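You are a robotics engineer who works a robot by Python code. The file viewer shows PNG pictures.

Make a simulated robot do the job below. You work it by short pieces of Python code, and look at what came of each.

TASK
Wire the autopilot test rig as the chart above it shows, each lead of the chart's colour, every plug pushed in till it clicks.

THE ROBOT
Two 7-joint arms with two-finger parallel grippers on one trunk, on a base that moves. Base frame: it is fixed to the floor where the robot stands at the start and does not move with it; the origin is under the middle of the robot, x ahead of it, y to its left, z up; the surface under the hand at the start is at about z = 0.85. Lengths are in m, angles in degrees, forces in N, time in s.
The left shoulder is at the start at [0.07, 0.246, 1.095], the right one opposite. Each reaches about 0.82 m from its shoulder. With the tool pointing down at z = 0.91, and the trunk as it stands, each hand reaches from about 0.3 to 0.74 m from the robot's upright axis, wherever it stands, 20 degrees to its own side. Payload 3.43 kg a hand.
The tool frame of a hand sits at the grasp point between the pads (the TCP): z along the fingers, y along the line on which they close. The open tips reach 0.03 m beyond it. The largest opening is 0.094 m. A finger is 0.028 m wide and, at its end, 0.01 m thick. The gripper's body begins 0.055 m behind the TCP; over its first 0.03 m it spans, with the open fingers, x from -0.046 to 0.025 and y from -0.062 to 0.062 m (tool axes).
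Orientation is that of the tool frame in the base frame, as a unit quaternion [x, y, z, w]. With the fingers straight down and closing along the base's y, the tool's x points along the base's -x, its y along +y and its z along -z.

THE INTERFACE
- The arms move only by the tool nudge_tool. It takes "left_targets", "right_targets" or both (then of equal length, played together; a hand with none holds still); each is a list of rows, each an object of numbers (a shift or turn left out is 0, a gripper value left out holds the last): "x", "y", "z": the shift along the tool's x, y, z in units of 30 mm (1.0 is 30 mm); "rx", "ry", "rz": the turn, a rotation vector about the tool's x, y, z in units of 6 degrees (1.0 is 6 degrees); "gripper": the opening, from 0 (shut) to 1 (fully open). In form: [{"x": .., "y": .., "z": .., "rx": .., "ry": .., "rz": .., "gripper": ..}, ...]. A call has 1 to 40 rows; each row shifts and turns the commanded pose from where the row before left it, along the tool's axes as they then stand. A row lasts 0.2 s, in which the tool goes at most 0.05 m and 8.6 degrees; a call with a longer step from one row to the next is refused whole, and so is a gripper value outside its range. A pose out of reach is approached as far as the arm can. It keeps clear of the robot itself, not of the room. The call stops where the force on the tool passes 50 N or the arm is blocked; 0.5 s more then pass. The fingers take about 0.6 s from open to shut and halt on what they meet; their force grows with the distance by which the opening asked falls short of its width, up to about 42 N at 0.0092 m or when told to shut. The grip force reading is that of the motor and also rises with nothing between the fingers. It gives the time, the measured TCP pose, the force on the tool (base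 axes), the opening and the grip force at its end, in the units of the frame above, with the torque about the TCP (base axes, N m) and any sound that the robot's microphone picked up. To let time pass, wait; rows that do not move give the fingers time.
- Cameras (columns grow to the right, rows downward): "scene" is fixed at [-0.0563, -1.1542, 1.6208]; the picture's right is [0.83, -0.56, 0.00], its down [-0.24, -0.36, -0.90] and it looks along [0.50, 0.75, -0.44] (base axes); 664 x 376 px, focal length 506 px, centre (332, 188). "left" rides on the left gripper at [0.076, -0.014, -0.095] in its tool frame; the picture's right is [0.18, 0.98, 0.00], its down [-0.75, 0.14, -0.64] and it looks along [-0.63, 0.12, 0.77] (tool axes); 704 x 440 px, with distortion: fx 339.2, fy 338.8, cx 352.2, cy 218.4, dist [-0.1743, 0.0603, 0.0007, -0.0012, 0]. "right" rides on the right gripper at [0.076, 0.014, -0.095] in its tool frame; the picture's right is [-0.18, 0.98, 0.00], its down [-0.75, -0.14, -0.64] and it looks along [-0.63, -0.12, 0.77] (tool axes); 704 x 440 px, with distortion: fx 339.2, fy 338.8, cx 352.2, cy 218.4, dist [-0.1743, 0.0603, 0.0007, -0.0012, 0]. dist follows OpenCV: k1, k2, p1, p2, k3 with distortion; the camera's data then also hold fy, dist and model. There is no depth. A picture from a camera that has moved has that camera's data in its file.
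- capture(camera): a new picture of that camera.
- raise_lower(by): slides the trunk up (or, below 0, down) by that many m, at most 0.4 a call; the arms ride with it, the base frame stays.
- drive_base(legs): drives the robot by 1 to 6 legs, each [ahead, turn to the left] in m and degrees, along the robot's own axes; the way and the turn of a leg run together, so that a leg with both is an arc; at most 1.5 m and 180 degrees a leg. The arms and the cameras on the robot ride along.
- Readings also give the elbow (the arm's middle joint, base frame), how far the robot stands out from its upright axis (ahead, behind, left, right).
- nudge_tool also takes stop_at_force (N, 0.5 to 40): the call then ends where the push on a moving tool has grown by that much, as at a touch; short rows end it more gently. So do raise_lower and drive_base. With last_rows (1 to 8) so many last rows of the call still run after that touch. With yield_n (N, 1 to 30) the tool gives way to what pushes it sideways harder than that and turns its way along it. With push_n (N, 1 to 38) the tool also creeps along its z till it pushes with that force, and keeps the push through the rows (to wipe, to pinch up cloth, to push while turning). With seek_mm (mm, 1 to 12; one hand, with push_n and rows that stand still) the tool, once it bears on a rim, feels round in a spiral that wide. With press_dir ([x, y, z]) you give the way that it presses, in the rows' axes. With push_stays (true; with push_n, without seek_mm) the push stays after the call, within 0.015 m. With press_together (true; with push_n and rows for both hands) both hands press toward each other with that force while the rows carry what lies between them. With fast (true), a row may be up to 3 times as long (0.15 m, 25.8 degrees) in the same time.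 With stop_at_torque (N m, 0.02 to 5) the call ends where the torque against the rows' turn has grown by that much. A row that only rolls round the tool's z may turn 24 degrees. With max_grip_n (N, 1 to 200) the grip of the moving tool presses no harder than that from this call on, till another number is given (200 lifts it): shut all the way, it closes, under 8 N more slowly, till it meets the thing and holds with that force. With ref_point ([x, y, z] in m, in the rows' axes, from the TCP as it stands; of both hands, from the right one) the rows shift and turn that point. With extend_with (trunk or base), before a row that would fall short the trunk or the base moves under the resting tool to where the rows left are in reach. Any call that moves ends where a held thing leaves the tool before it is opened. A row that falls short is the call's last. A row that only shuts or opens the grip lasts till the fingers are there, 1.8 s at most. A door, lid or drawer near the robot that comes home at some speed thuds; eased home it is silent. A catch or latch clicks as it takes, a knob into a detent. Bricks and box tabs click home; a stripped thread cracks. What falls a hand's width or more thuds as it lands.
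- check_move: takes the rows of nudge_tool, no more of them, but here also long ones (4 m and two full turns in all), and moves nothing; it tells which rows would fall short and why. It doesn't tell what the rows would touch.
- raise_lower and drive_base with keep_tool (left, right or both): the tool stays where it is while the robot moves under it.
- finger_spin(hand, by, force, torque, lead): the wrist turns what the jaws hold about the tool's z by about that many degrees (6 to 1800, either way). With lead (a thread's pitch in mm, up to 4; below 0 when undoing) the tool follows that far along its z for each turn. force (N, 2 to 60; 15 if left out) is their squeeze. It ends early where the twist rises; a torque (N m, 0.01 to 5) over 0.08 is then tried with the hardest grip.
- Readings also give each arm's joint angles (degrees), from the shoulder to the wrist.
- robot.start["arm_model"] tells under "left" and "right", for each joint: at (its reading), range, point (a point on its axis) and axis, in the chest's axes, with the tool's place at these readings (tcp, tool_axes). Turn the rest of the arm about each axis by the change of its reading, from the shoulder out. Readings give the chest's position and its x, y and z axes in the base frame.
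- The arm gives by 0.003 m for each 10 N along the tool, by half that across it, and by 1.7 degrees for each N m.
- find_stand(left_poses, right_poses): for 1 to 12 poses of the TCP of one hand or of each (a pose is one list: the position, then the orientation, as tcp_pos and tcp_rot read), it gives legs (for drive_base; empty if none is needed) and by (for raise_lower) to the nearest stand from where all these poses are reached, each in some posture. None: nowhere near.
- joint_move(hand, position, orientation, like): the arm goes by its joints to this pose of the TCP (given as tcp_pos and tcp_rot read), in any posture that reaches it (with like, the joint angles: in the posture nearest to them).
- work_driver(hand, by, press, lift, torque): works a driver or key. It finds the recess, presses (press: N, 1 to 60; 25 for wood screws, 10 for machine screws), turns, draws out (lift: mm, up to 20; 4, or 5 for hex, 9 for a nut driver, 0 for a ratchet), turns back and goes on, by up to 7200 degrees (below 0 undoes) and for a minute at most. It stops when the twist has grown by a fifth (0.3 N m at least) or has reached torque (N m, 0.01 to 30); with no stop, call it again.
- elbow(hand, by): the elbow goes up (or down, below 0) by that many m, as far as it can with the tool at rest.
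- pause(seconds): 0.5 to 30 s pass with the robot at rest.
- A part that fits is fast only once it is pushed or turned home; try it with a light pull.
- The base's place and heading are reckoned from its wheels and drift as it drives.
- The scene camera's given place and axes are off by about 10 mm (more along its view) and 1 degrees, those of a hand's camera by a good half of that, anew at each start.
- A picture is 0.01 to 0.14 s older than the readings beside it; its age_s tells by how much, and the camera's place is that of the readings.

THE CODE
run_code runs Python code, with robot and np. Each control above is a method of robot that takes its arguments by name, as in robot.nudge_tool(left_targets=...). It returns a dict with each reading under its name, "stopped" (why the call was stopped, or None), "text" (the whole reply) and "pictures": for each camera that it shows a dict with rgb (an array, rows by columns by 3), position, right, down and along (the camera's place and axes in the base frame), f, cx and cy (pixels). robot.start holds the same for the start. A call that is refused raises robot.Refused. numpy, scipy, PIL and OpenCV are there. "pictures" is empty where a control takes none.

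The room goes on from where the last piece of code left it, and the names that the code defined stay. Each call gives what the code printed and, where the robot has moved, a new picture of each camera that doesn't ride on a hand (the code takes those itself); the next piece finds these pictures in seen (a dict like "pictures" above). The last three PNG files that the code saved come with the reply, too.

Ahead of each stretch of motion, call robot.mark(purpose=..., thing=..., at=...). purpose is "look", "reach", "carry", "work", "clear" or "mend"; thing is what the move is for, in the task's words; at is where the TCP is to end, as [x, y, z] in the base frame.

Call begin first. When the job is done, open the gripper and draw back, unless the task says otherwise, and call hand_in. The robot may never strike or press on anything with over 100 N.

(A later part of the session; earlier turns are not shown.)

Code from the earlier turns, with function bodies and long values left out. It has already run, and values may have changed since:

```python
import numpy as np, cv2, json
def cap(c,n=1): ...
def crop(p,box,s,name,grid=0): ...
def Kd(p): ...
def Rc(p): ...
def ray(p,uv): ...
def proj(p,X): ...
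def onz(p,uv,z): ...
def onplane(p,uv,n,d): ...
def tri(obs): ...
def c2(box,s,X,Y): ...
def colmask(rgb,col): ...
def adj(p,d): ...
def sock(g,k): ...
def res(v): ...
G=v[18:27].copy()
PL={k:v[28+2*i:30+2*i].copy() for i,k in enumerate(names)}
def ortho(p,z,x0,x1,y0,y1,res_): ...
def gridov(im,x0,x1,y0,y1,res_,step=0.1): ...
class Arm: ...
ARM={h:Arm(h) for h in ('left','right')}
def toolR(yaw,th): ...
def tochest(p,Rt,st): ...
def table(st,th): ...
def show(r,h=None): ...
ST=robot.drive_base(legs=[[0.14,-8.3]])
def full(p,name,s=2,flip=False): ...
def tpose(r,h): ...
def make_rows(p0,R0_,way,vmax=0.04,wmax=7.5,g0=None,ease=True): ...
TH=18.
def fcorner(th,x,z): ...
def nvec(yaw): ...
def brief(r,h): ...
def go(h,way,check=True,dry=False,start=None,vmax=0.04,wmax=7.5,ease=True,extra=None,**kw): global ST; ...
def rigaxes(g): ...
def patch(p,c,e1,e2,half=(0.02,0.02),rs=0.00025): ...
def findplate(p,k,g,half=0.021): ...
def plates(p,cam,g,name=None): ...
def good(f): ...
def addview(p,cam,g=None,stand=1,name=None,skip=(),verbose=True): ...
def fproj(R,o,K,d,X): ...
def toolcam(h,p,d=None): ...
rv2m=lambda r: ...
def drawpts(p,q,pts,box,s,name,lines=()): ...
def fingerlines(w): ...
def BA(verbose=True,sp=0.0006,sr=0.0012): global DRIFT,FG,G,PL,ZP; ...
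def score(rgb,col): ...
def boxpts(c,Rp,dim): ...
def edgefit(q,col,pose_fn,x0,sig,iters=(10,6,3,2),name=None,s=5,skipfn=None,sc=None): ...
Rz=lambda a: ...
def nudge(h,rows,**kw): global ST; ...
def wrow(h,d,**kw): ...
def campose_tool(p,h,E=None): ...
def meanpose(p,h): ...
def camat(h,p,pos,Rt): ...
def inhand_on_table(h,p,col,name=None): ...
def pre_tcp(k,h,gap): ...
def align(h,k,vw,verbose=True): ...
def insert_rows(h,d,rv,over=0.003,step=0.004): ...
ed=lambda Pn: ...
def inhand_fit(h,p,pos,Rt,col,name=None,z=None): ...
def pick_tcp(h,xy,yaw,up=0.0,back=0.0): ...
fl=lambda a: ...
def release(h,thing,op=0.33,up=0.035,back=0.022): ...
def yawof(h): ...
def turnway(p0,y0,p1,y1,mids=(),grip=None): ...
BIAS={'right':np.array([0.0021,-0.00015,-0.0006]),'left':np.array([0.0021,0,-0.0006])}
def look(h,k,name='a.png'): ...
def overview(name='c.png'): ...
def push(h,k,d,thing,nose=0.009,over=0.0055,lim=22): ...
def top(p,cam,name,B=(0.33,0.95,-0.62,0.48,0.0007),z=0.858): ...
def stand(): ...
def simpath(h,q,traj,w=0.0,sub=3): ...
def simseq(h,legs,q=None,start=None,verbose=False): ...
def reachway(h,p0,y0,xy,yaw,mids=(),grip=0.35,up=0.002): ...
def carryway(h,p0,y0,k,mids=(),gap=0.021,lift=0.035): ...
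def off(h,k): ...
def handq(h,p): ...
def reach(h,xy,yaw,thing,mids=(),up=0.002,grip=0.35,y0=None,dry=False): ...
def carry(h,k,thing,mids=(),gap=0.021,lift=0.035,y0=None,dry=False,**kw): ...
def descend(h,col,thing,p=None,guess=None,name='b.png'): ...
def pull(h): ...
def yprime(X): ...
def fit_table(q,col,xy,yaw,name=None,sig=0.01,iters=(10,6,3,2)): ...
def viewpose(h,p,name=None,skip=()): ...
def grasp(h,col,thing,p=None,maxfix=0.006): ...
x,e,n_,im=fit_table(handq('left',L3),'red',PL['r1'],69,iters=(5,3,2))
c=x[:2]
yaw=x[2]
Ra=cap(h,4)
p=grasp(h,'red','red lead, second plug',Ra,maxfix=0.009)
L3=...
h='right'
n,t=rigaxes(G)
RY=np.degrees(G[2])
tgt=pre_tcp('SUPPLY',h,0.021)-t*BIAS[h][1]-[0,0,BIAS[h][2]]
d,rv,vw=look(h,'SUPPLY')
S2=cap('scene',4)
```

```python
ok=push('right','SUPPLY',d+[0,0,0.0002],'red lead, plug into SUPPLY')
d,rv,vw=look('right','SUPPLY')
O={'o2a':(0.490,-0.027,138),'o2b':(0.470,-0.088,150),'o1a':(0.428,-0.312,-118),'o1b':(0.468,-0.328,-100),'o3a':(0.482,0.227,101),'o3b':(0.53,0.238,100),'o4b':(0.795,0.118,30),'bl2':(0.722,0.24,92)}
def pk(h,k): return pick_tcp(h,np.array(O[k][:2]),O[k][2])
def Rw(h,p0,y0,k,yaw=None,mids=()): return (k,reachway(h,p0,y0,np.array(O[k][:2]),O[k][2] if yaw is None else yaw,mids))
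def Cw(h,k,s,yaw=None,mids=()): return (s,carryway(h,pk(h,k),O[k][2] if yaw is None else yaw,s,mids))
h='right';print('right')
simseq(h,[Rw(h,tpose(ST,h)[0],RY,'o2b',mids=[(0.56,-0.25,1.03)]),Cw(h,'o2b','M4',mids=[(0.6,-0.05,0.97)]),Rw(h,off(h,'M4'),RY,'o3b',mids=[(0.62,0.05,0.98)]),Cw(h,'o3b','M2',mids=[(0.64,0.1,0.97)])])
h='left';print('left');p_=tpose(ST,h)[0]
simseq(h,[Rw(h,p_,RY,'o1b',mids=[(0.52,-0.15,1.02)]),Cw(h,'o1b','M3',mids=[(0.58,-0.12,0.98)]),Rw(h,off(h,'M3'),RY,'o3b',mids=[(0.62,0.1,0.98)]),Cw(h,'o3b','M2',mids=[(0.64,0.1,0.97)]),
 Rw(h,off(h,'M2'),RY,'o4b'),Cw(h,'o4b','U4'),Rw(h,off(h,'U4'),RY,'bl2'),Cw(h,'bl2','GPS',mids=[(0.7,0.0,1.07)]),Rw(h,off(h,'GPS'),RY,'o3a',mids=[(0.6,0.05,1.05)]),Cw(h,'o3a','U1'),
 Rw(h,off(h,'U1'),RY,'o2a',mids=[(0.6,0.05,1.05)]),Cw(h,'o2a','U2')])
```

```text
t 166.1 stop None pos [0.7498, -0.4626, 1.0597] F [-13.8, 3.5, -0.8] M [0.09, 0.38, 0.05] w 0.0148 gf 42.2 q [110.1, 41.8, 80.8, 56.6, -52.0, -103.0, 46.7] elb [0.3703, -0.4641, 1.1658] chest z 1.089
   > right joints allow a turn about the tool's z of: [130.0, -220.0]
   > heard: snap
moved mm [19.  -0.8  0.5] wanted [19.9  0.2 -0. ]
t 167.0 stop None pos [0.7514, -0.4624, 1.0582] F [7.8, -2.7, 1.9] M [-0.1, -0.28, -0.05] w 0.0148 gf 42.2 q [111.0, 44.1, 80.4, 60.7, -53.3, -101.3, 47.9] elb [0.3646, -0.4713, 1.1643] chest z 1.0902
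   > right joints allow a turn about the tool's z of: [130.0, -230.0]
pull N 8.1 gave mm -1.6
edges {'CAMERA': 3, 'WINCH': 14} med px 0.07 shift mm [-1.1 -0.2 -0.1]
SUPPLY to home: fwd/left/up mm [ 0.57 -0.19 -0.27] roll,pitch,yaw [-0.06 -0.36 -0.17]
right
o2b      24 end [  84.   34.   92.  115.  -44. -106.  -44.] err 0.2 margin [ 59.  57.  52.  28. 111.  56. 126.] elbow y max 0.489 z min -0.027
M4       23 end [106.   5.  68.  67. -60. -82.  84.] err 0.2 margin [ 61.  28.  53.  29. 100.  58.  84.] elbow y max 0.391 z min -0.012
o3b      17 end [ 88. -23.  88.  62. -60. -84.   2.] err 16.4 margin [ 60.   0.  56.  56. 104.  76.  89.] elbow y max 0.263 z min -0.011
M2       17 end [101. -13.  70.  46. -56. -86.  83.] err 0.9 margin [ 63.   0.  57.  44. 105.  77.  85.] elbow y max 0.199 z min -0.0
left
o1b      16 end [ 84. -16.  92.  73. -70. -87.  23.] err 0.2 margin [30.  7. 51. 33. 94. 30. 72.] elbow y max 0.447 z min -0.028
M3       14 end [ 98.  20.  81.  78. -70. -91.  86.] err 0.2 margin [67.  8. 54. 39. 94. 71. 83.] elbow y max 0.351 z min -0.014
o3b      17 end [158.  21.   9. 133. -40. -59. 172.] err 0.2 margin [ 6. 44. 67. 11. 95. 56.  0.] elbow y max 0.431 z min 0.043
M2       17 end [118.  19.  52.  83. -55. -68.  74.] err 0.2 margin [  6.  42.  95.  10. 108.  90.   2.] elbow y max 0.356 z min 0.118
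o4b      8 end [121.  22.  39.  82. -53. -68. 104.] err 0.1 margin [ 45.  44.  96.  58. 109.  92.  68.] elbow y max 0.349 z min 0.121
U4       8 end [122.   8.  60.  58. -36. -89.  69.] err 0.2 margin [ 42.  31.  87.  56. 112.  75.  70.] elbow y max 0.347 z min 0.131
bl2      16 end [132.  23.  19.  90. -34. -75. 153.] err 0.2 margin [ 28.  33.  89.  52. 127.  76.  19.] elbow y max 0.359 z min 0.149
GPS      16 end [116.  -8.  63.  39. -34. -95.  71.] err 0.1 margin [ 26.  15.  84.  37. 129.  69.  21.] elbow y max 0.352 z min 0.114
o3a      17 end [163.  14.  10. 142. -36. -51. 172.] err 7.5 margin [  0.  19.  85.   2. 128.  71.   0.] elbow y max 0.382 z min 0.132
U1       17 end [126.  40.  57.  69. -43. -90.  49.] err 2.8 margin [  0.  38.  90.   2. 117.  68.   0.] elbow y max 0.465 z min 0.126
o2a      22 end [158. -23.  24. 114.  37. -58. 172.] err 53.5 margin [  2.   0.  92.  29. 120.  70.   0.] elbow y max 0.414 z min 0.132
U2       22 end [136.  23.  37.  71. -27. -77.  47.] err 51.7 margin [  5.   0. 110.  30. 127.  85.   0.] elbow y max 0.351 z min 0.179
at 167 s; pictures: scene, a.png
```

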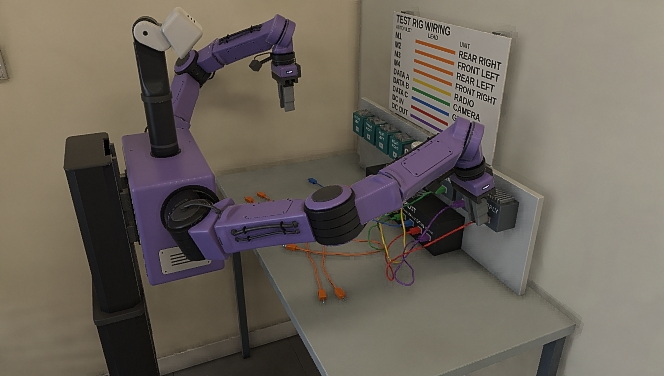

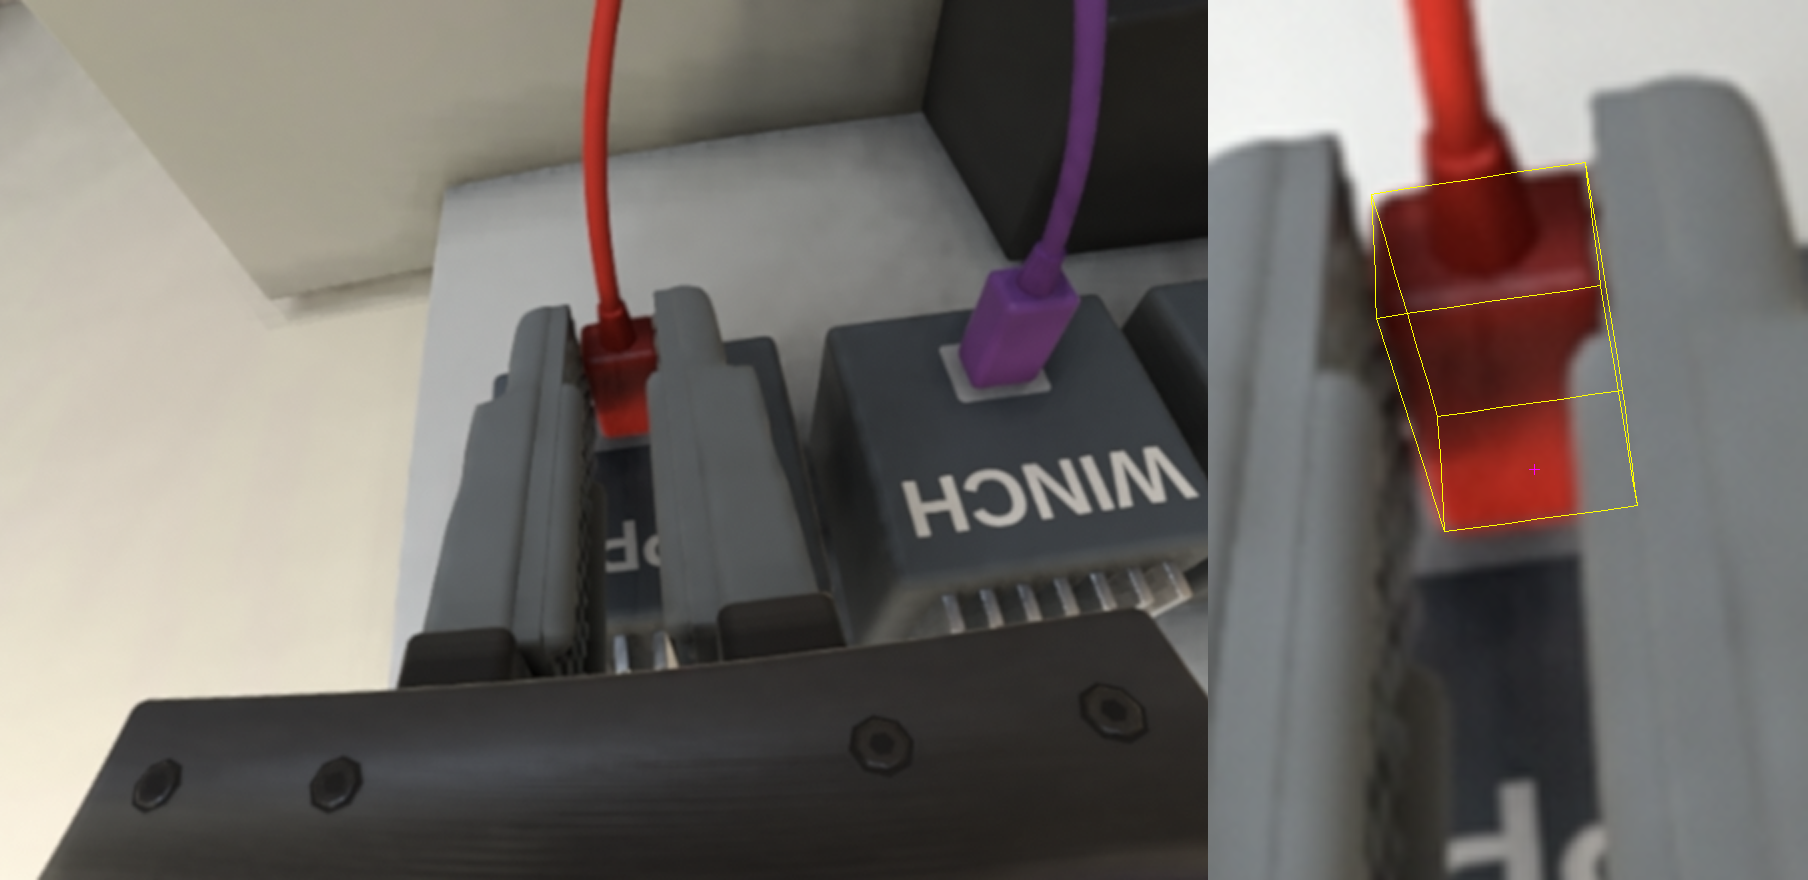

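```python
def pull(h):
    n,t=rigaxes(G);F=-np.array(ST[h+'_wrist_force'])@n;back=float(np.clip((F+3.5)*(0.00042 if h=='left' else 0.0004),0.003,0.0088));p1=tpose(ST,h)[0]
    r=nudge(h,[wrow(h,-n*back/2),wrow(h,-n*back/2),{},{}])
    Fp=float(np.array(r[h+'_wrist_force'])@n);gave=float((p1-tpose(ST,h)[0])@n*1000)
    print('pull N',round(Fp,1),'gave mm',round(gave,1));return Fp,gave
DZ=0.0
def stand(): return (0.139,-0.0098,-8.08,ST['chest position'][2]+DZ)
h='left';a=ARM[h]
for DZ in(0,0.08,0.15):
    print('DZ',DZ)
    q0,e,_=a.ik(*tochest(off(h,'GPS'),toolR(RY,TH),stand()),np.radians([118,-5,55,45,-30,-88,68]),30)
    st0=(off(h,'GPS'),toolR(RY,TH))
    simseq(h,[Rw(h,off(h,'GPS'),RY,'o3a',mids=[(0.6,0.05,1.05)]),Cw(h,'o3a','U1'),Rw(h,off(h,'U1'),RY,'o2b',yaw=-210,mids=[(0.6,0.0,1.05)]),Cw(h,'o2b','U2',yaw=-210,mids=[(0.6,0,1.04)]),Rw(h,off(h,'U2'),RY,'o1a',mids=[(0.55,-0.1,1.05)]),Cw(h,'o1a','U3',mids=[(0.55,-0.1,1.04)])],q=q0,start=st0)
    q0,e,_=a.ik(*tochest(off(h,'M3'),toolR(RY,TH),stand()),np.radians([105,20,75,78,-62,-88,84]),30)
    simseq(h,[Rw(h,off(h,'M3'),RY,'o3b',mids=[(0.62,0.1,0.98)]),Cw(h,'o3b','M2',mids=[(0.64,0.1,0.97)])],q=q0,start=(off(h,'M3'),toolR(RY,TH)))
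DZ=0.0
h='right';simseq(h,[Rw(h,tpose(ST,h)[0],RY,'o2a',mids=[(0.56,-0.25,1.03)]),Cw(h,'o2a','M4',mids=[(0.6,-0.03,0.97)])])
```

```text
DZ 0
o3a      17 end [163.  14.  10. 142. -36. -51. 172.] err 6.7 margin [  0.  16.  90.   2. 128.  69.   0.] elbow y max 0.377 z min 0.148
U1       17 end [126.  40.  57.  69. -43. -90.  49.] err 2.8 margin [  0.  38.  90.   2. 117.  68.   0.] elbow y max 0.465 z min 0.126
o2b      29 end [  89.   11.   87.   98.  -36. -117.  -76.] err 0.2 margin [ 44.  34.  58.  46. 121.  45.  96.] elbow y max 0.441 z min -0.006
U2       29 end [125.  31.  59.  71. -42. -89.  58.] err 0.1 margin [ 41.  34.  58.  41. 120.  47.  99.] elbow y max 0.446 z min 0.009
o1a      18 end [ 99. -16.  79.  79. -53. -73.   1.] err 0.2 margin [ 40.   7.  63.  36. 111.  76. 114.] elbow y max 0.401 z min 0.035
U3       17 end [125.  20.  58.  67. -39. -87.  64.] err 0.2 margin [ 37.   8.  65.  35. 113.  77. 106.] elbow y max 0.378 z min 0.049
o3b      17 end [158.  21.   9. 133. -40. -59. 172.] err 0.2 margin [  6.  44.  73.  11. 102.  63.   0.] elbow y max 0.428 z min 0.08
M2       17 end [118.  19.  52.  83. -55. -68.  74.] err 0.2 margin [  6.  42.  95.  10. 108.  90.   2.] elbow y max 0.356 z min 0.118
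DZ 0.08
o3a      17 end [147.  -4.   6. 138. -39. -26. 167.] err 0.2 margin [  6.  19.  94.   3. 125.  82.   5.] elbow y max 0.273 z min 0.135
U1       17 end [129.  35.  37.  75. -40. -69.  41.] err 0.2 margin [  3.  21. 110.   2. 115.  95.   7.] elbow y max 0.413 z min 0.138
o2b      29 end [ 92.   8.  72.  95. -44. -96. -89.] err 0.1 margin [ 39.  31.  72.  42. 120.  65.  83.] elbow y max 0.435 z min -0.0
U2       29 end [129.  26.  39.  76. -39. -67.  50.] err 0.2 margin [ 34.  31.  73.  36. 119.  67.  85.] elbow y max 0.434 z min 0.014
o1a      18 end [ 98. -20.  66.  75. -53. -58.  -7.] err 0.2 margin [ 32.   3.  76.  31. 111.  98. 122.] elbow y max 0.374 z min 0.023
U3       17 end [128.  15.  40.  73. -35. -67.  56.] err 0.2 margin [ 31.   4.  78.  30. 113.  97. 114.] elbow y max 0.343 z min 0.039
o3b      17 end [143.   9.   6. 130. -48. -39. 172.] err 0.2 margin [19. 32. 76. 12. 93. 71.  0.] elbow y max 0.417 z min 0.044
M2       17 end [113.  15.  45.  81. -60. -56.  73.] err 0.2 margin [ 18.  34. 102.  12. 101. 107.   2.] elbow y max 0.309 z min 0.093
DZ 0.15
o3a      17 end [131. -15.   2. 131. -41. -12. 168.] err 0.2 margin [ 17.   8.  98.   7. 123.  91.   4.] elbow y max 0.237 z min 0.113
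U1       17 end [124.  34.  34.  77. -44. -58.  40.] err 0.2 margin [ 15.  10. 113.   5. 106. 106.   5.] elbow y max 0.405 z min 0.118
o2b      29 end [ 86.   5.  66.  90. -52. -88. -95.] err 0.1 margin [ 44.  28.  78.  41. 112.  73.  77.] elbow y max 0.432 z min -0.033
U2       29 end [123.  25.  36.  78. -44. -57.  50.] err 0.2 margin [ 39.  29.  78.  35. 111.  75.  79.] elbow y max 0.428 z min -0.019
o1a      18 end [ 88. -23.  61.  69. -59. -54. -10.] err 0.2 margin [ 38.   0.  82.  30. 105. 108. 123.] elbow y max 0.363 z min -0.025
U3       17 end [122.  14.  37.  75. -41. -57.  57.] err 0.2 margin [ 36.   1.  84.  30. 104. 107. 113.] elbow y max 0.328 z min -0.007
o3b      17 end [129.  -2.   2. 123. -50. -24. 172.] err 0.1 margin [30. 21. 79. 16. 85. 76.  0.] elbow y max 0.41 z min 0.009
M2       17 end [107.  10.  38.  77. -63. -46.  72.] err 0.2 margin [ 29.  22. 109.  16.  97. 118.   2.] elbow y max 0.279 z min 0.063
o2a      22 end [ 86.  24.  91. 108. -48. -98. -33.] err 0.2 margin [ 58.  47.  54.  27. 111.  61. 126.] elbow y max 0.494 z min -0.021
M4       22 end [107.   5.  67.  67. -59. -81.  84.] err 0.2 margin [ 60.  28.  55.  35. 101.  65.  85.] elbow y max 0.348 z min -0.007
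at 167 s; pictures: none, as the robot has not moved
```

```python
release('right','red lead at SUPPLY',up=0.03,back=0.025)
print(tpose(ST,'right')[0], yawof('right'))
p=cap('left',3); full(p,'a.png')
p2=cap('right',3); full(p2,'b.png')
```

```text
t 170.5 stop None pos [0.7227, -0.458, 1.0888] F [-1.2, 1.0, -0.4] M [-0.03, 0.03, 0.02] w 0.0308 gf 0.2 q [116.0, 47.2, 78.9, 66.3, -49.5, -106.3, 52.3] elb [0.3424, -0.4823, 1.1798] chest z 1.0893
   > right joints allow a turn about the tool's z of: [170.0, -240.0]
[ 0.7227 -0.458   1.0888] -8.407743333093618
at 170 s; pictures: scene, a.png, b.png
```

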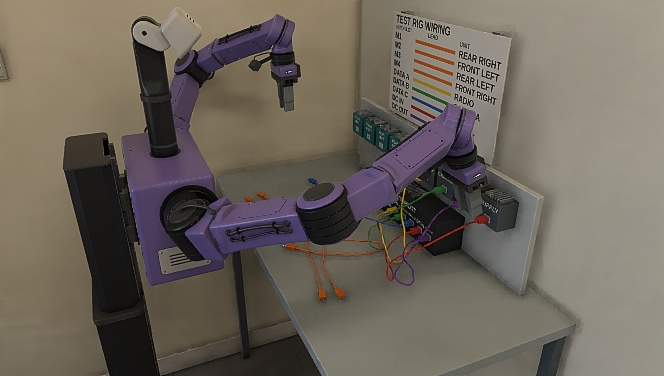

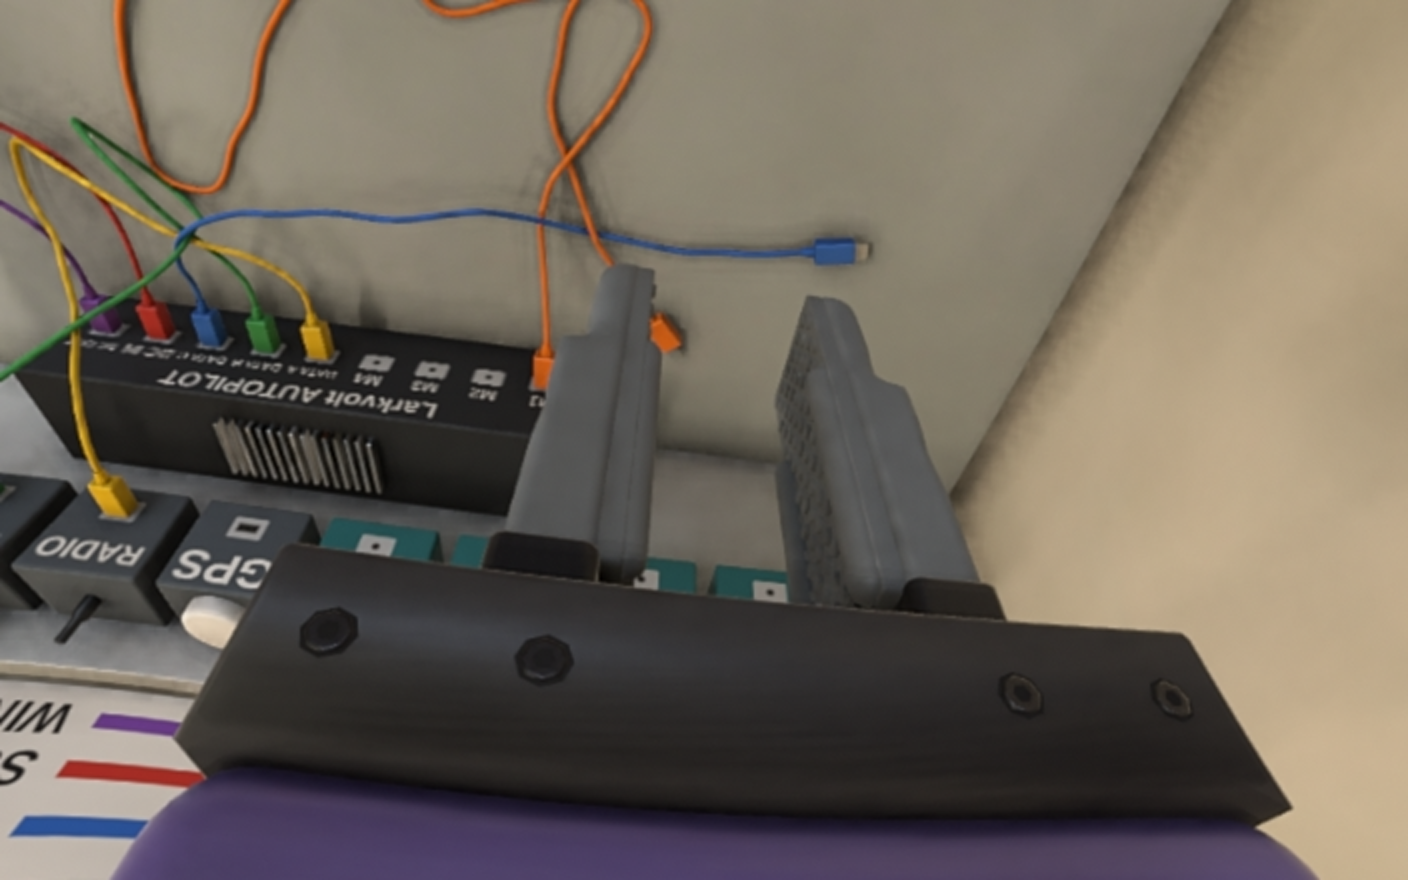

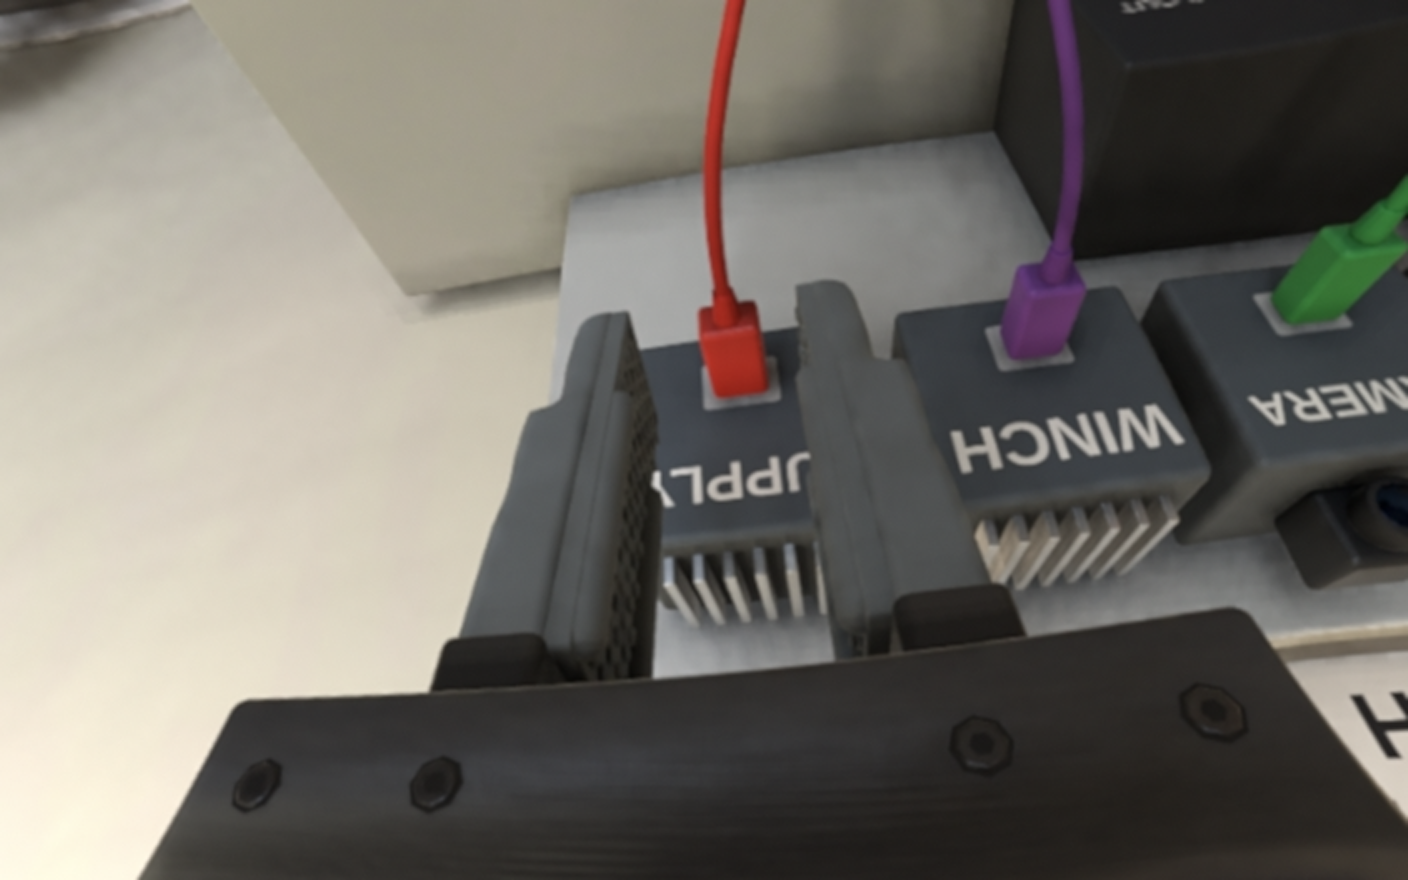

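```python
print(O)
ps=cap('scene',4)
crop(ps,(220,160,480,320),5,'a.png',False)
top(ps,'scene','b.png')
```

```text
{'o2a': (0.49, -0.027, 138), 'o2b': (0.47, -0.088, 150), 'o1a': (0.428, -0.312, -118), 'o1b': (0.468, -0.328, -100), 'o3a': (0.482, 0.227, 101), 'o3b': (0.53, 0.238, 100), 'o4b': (0.795, 0.118, 30), 'bl2': (0.722, 0.24, 92)}
at 170 s; pictures: a.png, b.png
```

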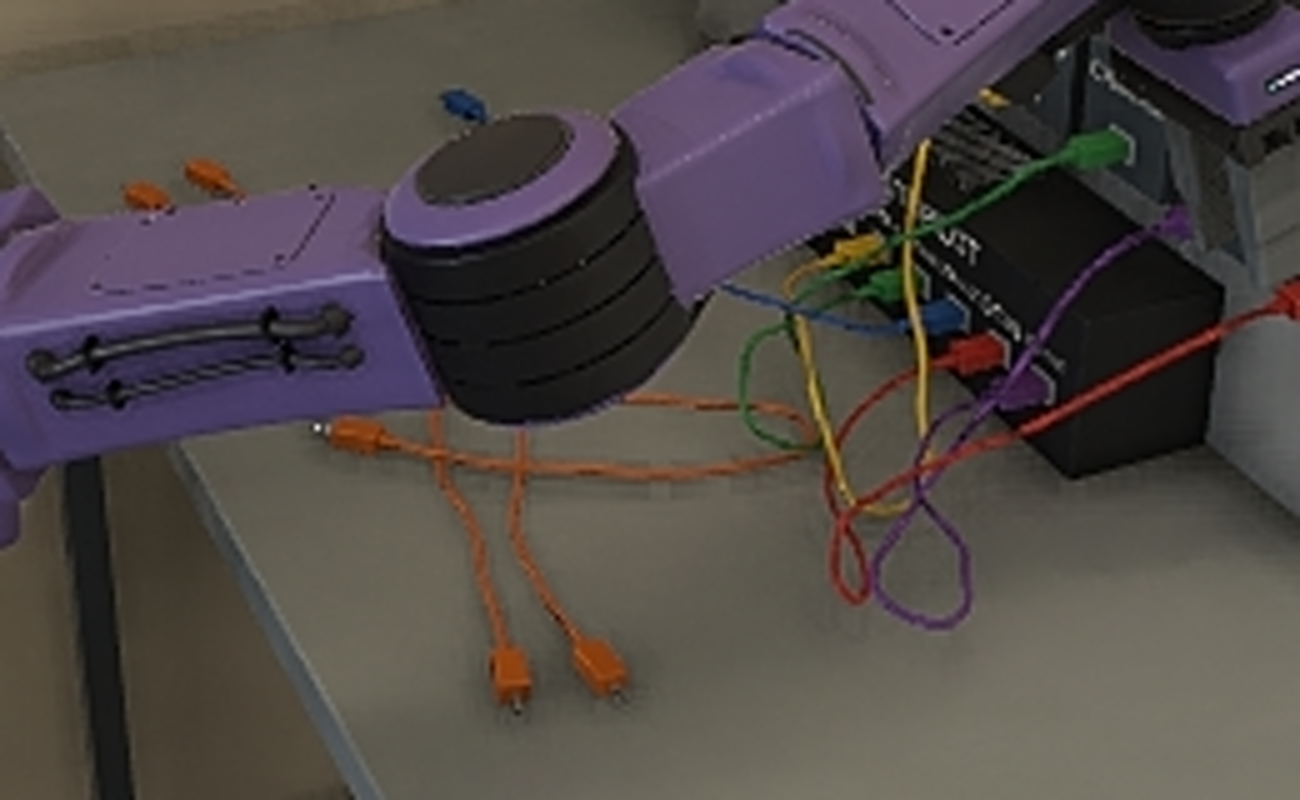

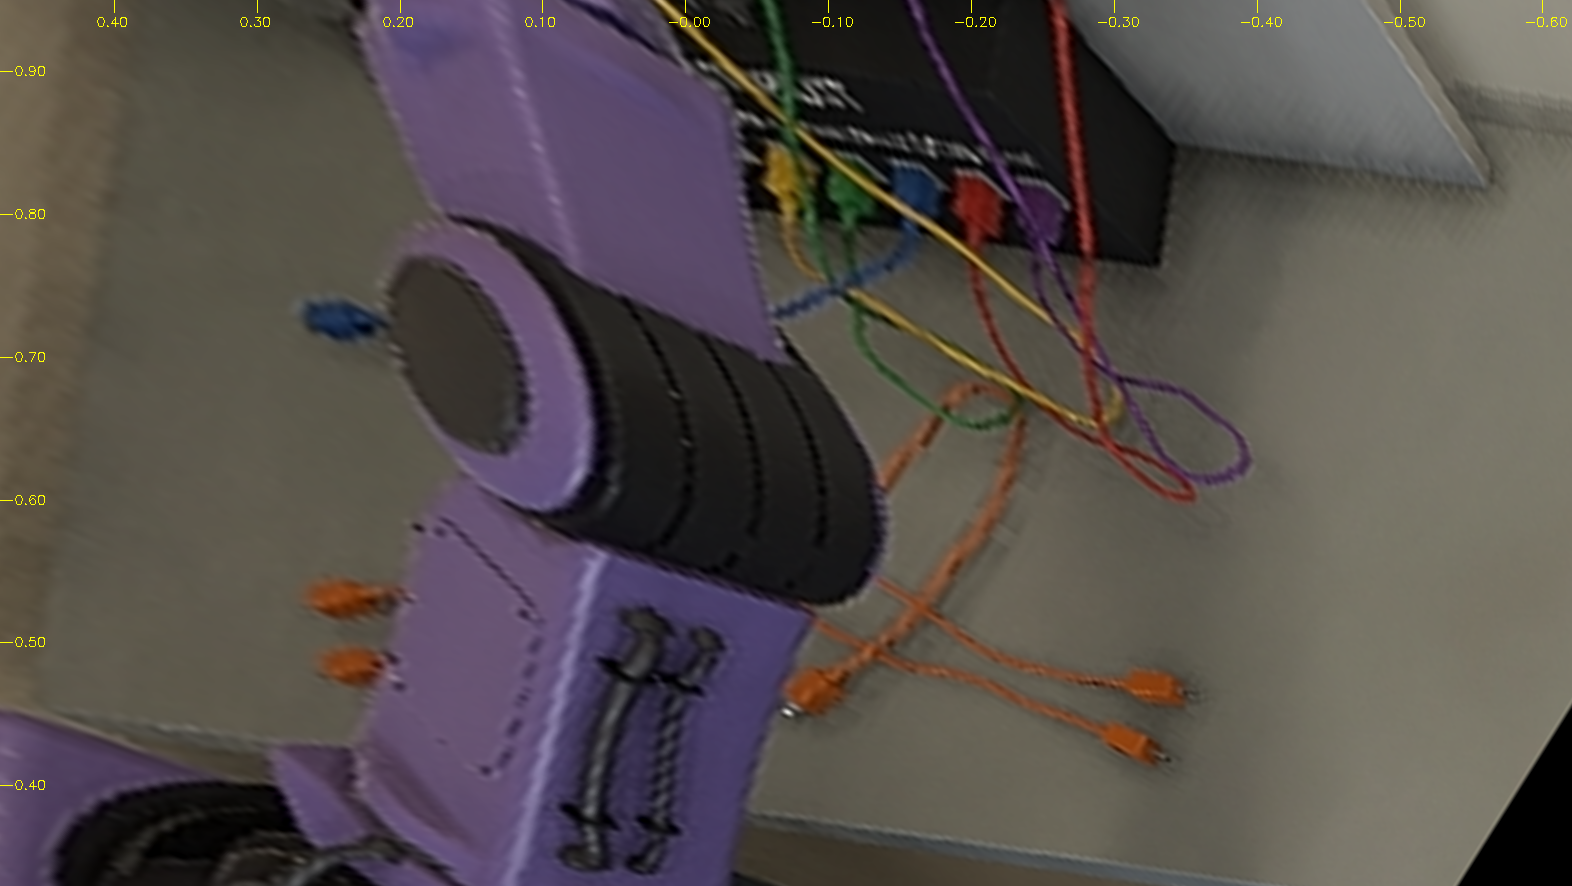

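```python
r=reach('right',O['o2a'][:2],138,'orange lead for M4',mids=[(0.58,-0.27,1.04)],up=0.04)
if r:
    p=cap('right',3);full(p,'a.png')
    q=top(p,'right','b.png',B=(0.36,0.70,-0.25,0.2,0.0004))
```

```text
21 rows; err mm [-0.7 -2.3  3.7] deg [ 0.1   0.34 -0.13]
t 175.2 stop None pos [0.5019, -0.0407, 0.9287] F [-0.3, 0.2, -1.1] M [0.04, 0.0, 0.02] w 0.0318 gf 0.0 q [90.7, 24.9, 92.1, 108.3, -41.3, -100.8, -31.8] elb [0.4349, -0.3942, 1.0976] chest z 1.0914
   > right joints allow a turn about the tool's z of: [280.0, -180.0]
at 175 s; pictures: scene, a.png, b.png
```

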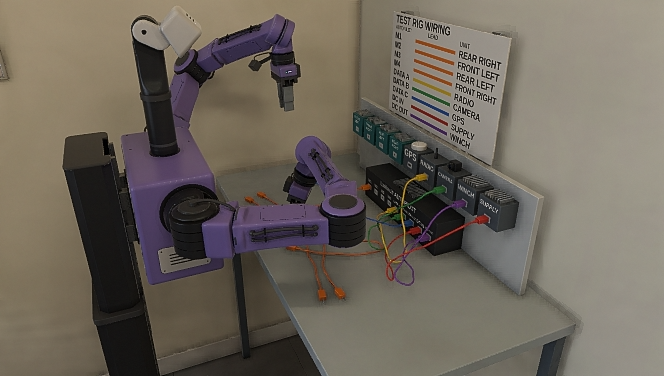

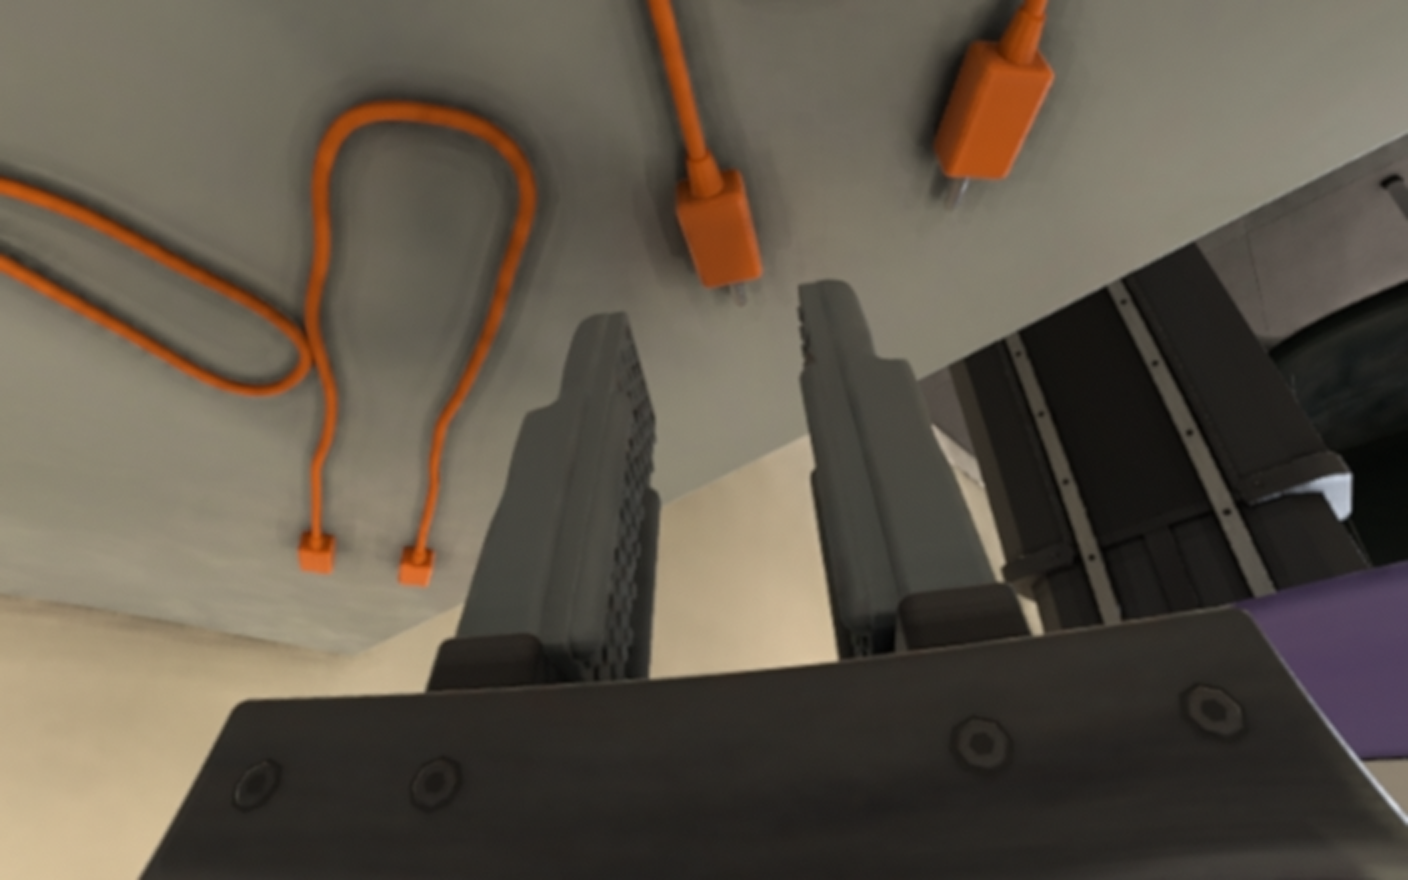

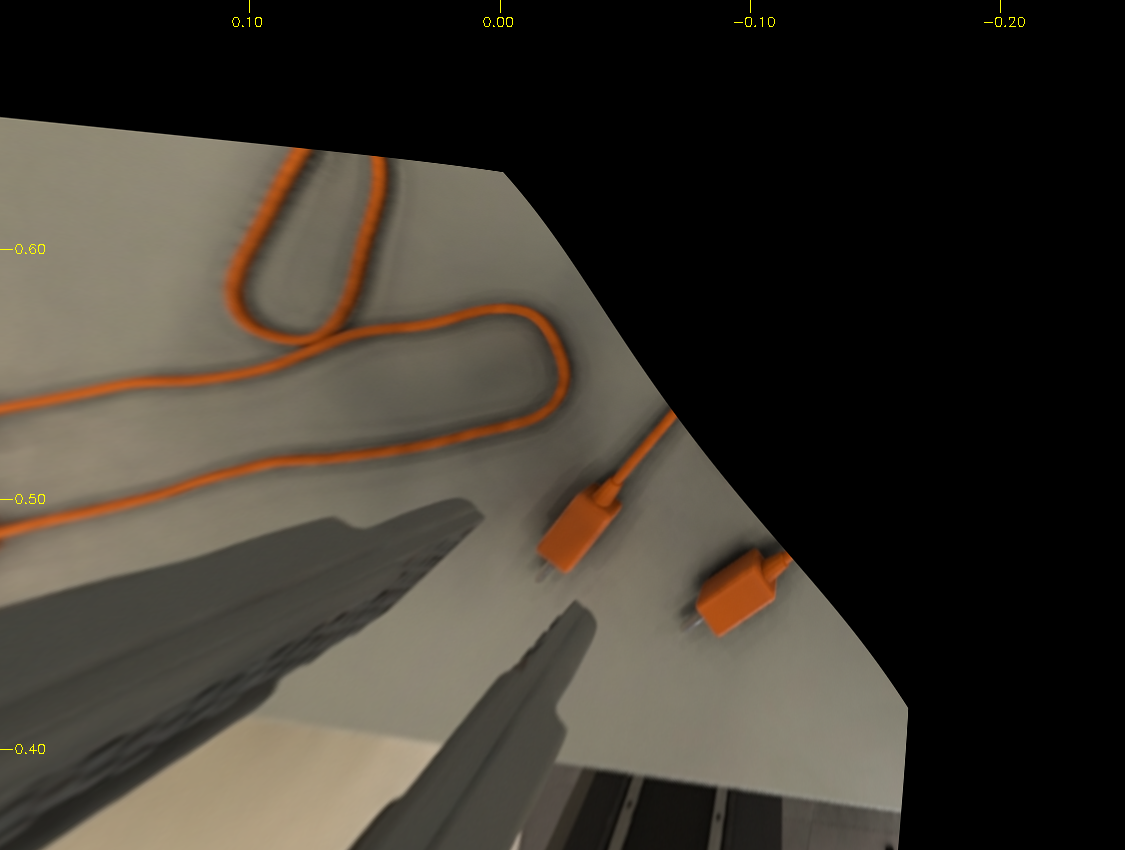

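```python
ph=p
print('o2b',fit_table(q,'orange',(0.466,-0.092),150,'c.png',iters=(5,3,2))[:3])
r=descend('right','orange','orange lead for M4',p=ph)
if r: g=grasp('right','orange','orange lead for M4')
if r and g is not None: full(g,'a.png')
```

```text
o2b (array([  0.4653,  -0.0947, 124.5461]), 0.22300537391578337, 56)
plug [  0.4906  -0.0332 141.5499] 0.27 46
4 rows; err mm [ 0.1  0.6 -1.3] deg [ 0.24 -0.18 -0.01]
t 176.4 stop None pos [0.5016, -0.0413, 0.884] F [-0.2, -0.4, 0.0] M [-0.03, -0.01, 0.01] w 0.0318 gf 0.0 q [85.9, 24.4, 90.3, 107.8, -47.2, -99.0, -37.1] elb [0.4317, -0.3949, 1.0665] chest z 1.0891
   > right joints allow a turn about the tool's z of: [280.0, -170.0]
plug [  0.4923  -0.034  141.9945] res 0.2 50 fix mm [ 1.2 -2.2  0.4] dyaw 0.5
t 177.5 stop None pos [0.5029, -0.0425, 0.884] F [0.2, 0.5, 1.3] M [0.0, 0.01, -0.01] w 0.0146 gf 41.4 q [86.0, 24.7, 90.3, 107.7, -47.1, -99.1, -37.4] elb [0.4307, -0.3933, 1.0697] chest z 1.089
   > right joints allow a turn about the tool's z of: [280.0, -170.0]
in hand (fwd,left,up) mm [ 13.5  -0.2 -25.2] rot [ 0.3  -0.1   0.04] L,W [25.6 13.8] res 0.23 38
at 178 s; pictures: scene, c.png, b.png, a.png
```

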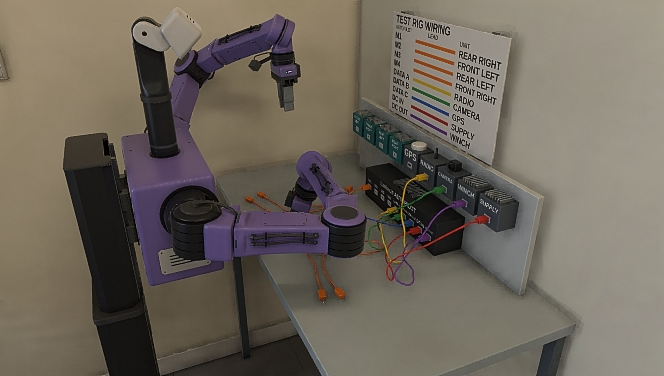

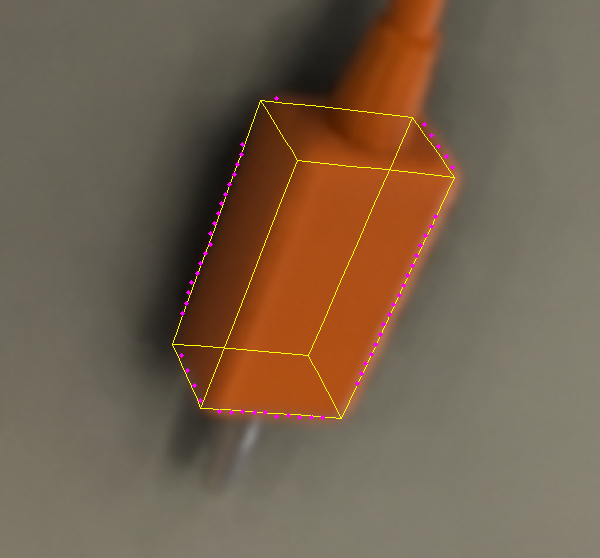

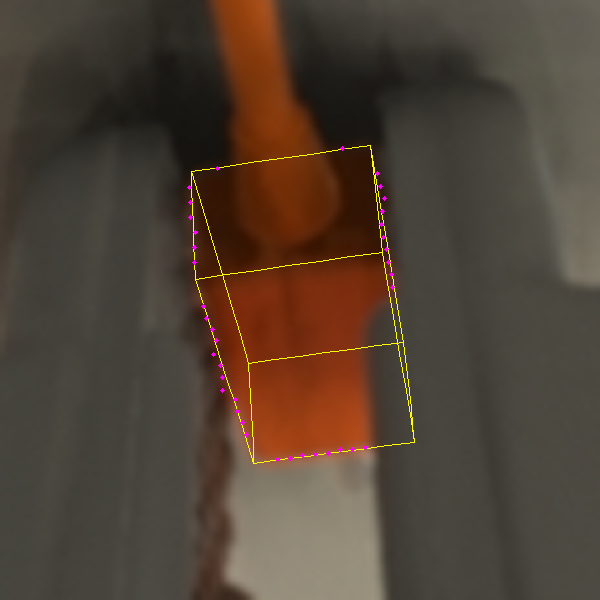

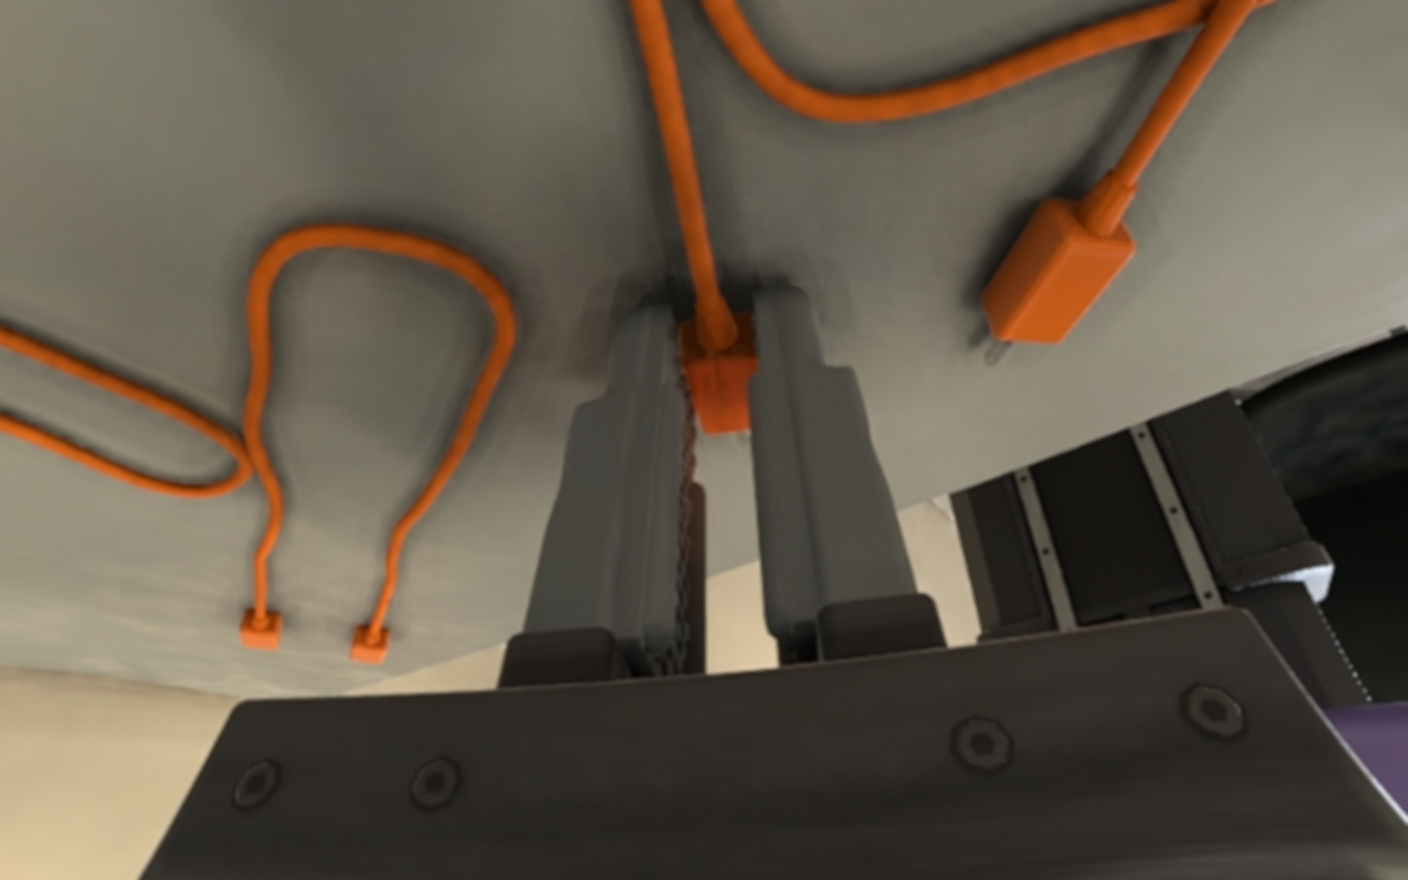

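```python
O['o2b']=(0.4653,-0.0947,124.5)
r=carry('right','M4','orange lead for M4',mids=[(0.60,-0.04,0.965),(0.705,-0.072,0.95)],gap=0.025)
if r: d,rv,vw=look('right','M4')
```

```text
23 rows; err mm [0.1 0.2 2.8] deg [-0.12  0.25  0.32]
t 182.6 stop None pos [0.7496, -0.081, 0.9253] F [0.3, 0.9, -0.7] M [0.0, 0.01, -0.01] w 0.0146 gf 42.1 q [107.8, 4.6, 65.0, 67.9, -57.7, -79.1, 83.5] elb [0.4515, -0.2999, 1.1734] chest z 1.0957
   > right joints allow a turn about the tool's z of: [110.0, -260.0]
edges {'A': 1, 'B': 9, 'C': 9, 'IN': 9, 'M1': 14, 'M2': 24, 'M3': 19, 'M4': 12, 'OUT': 10} med px 0.2 shift mm [ 0.6 -0.2 -0.1]
M4 to home: fwd/left/up mm [21.46 -0.02 -2.19] roll,pitch,yaw [-0.15  0.19  0.3 ]
at 183 s; pictures: scene, a.png
```

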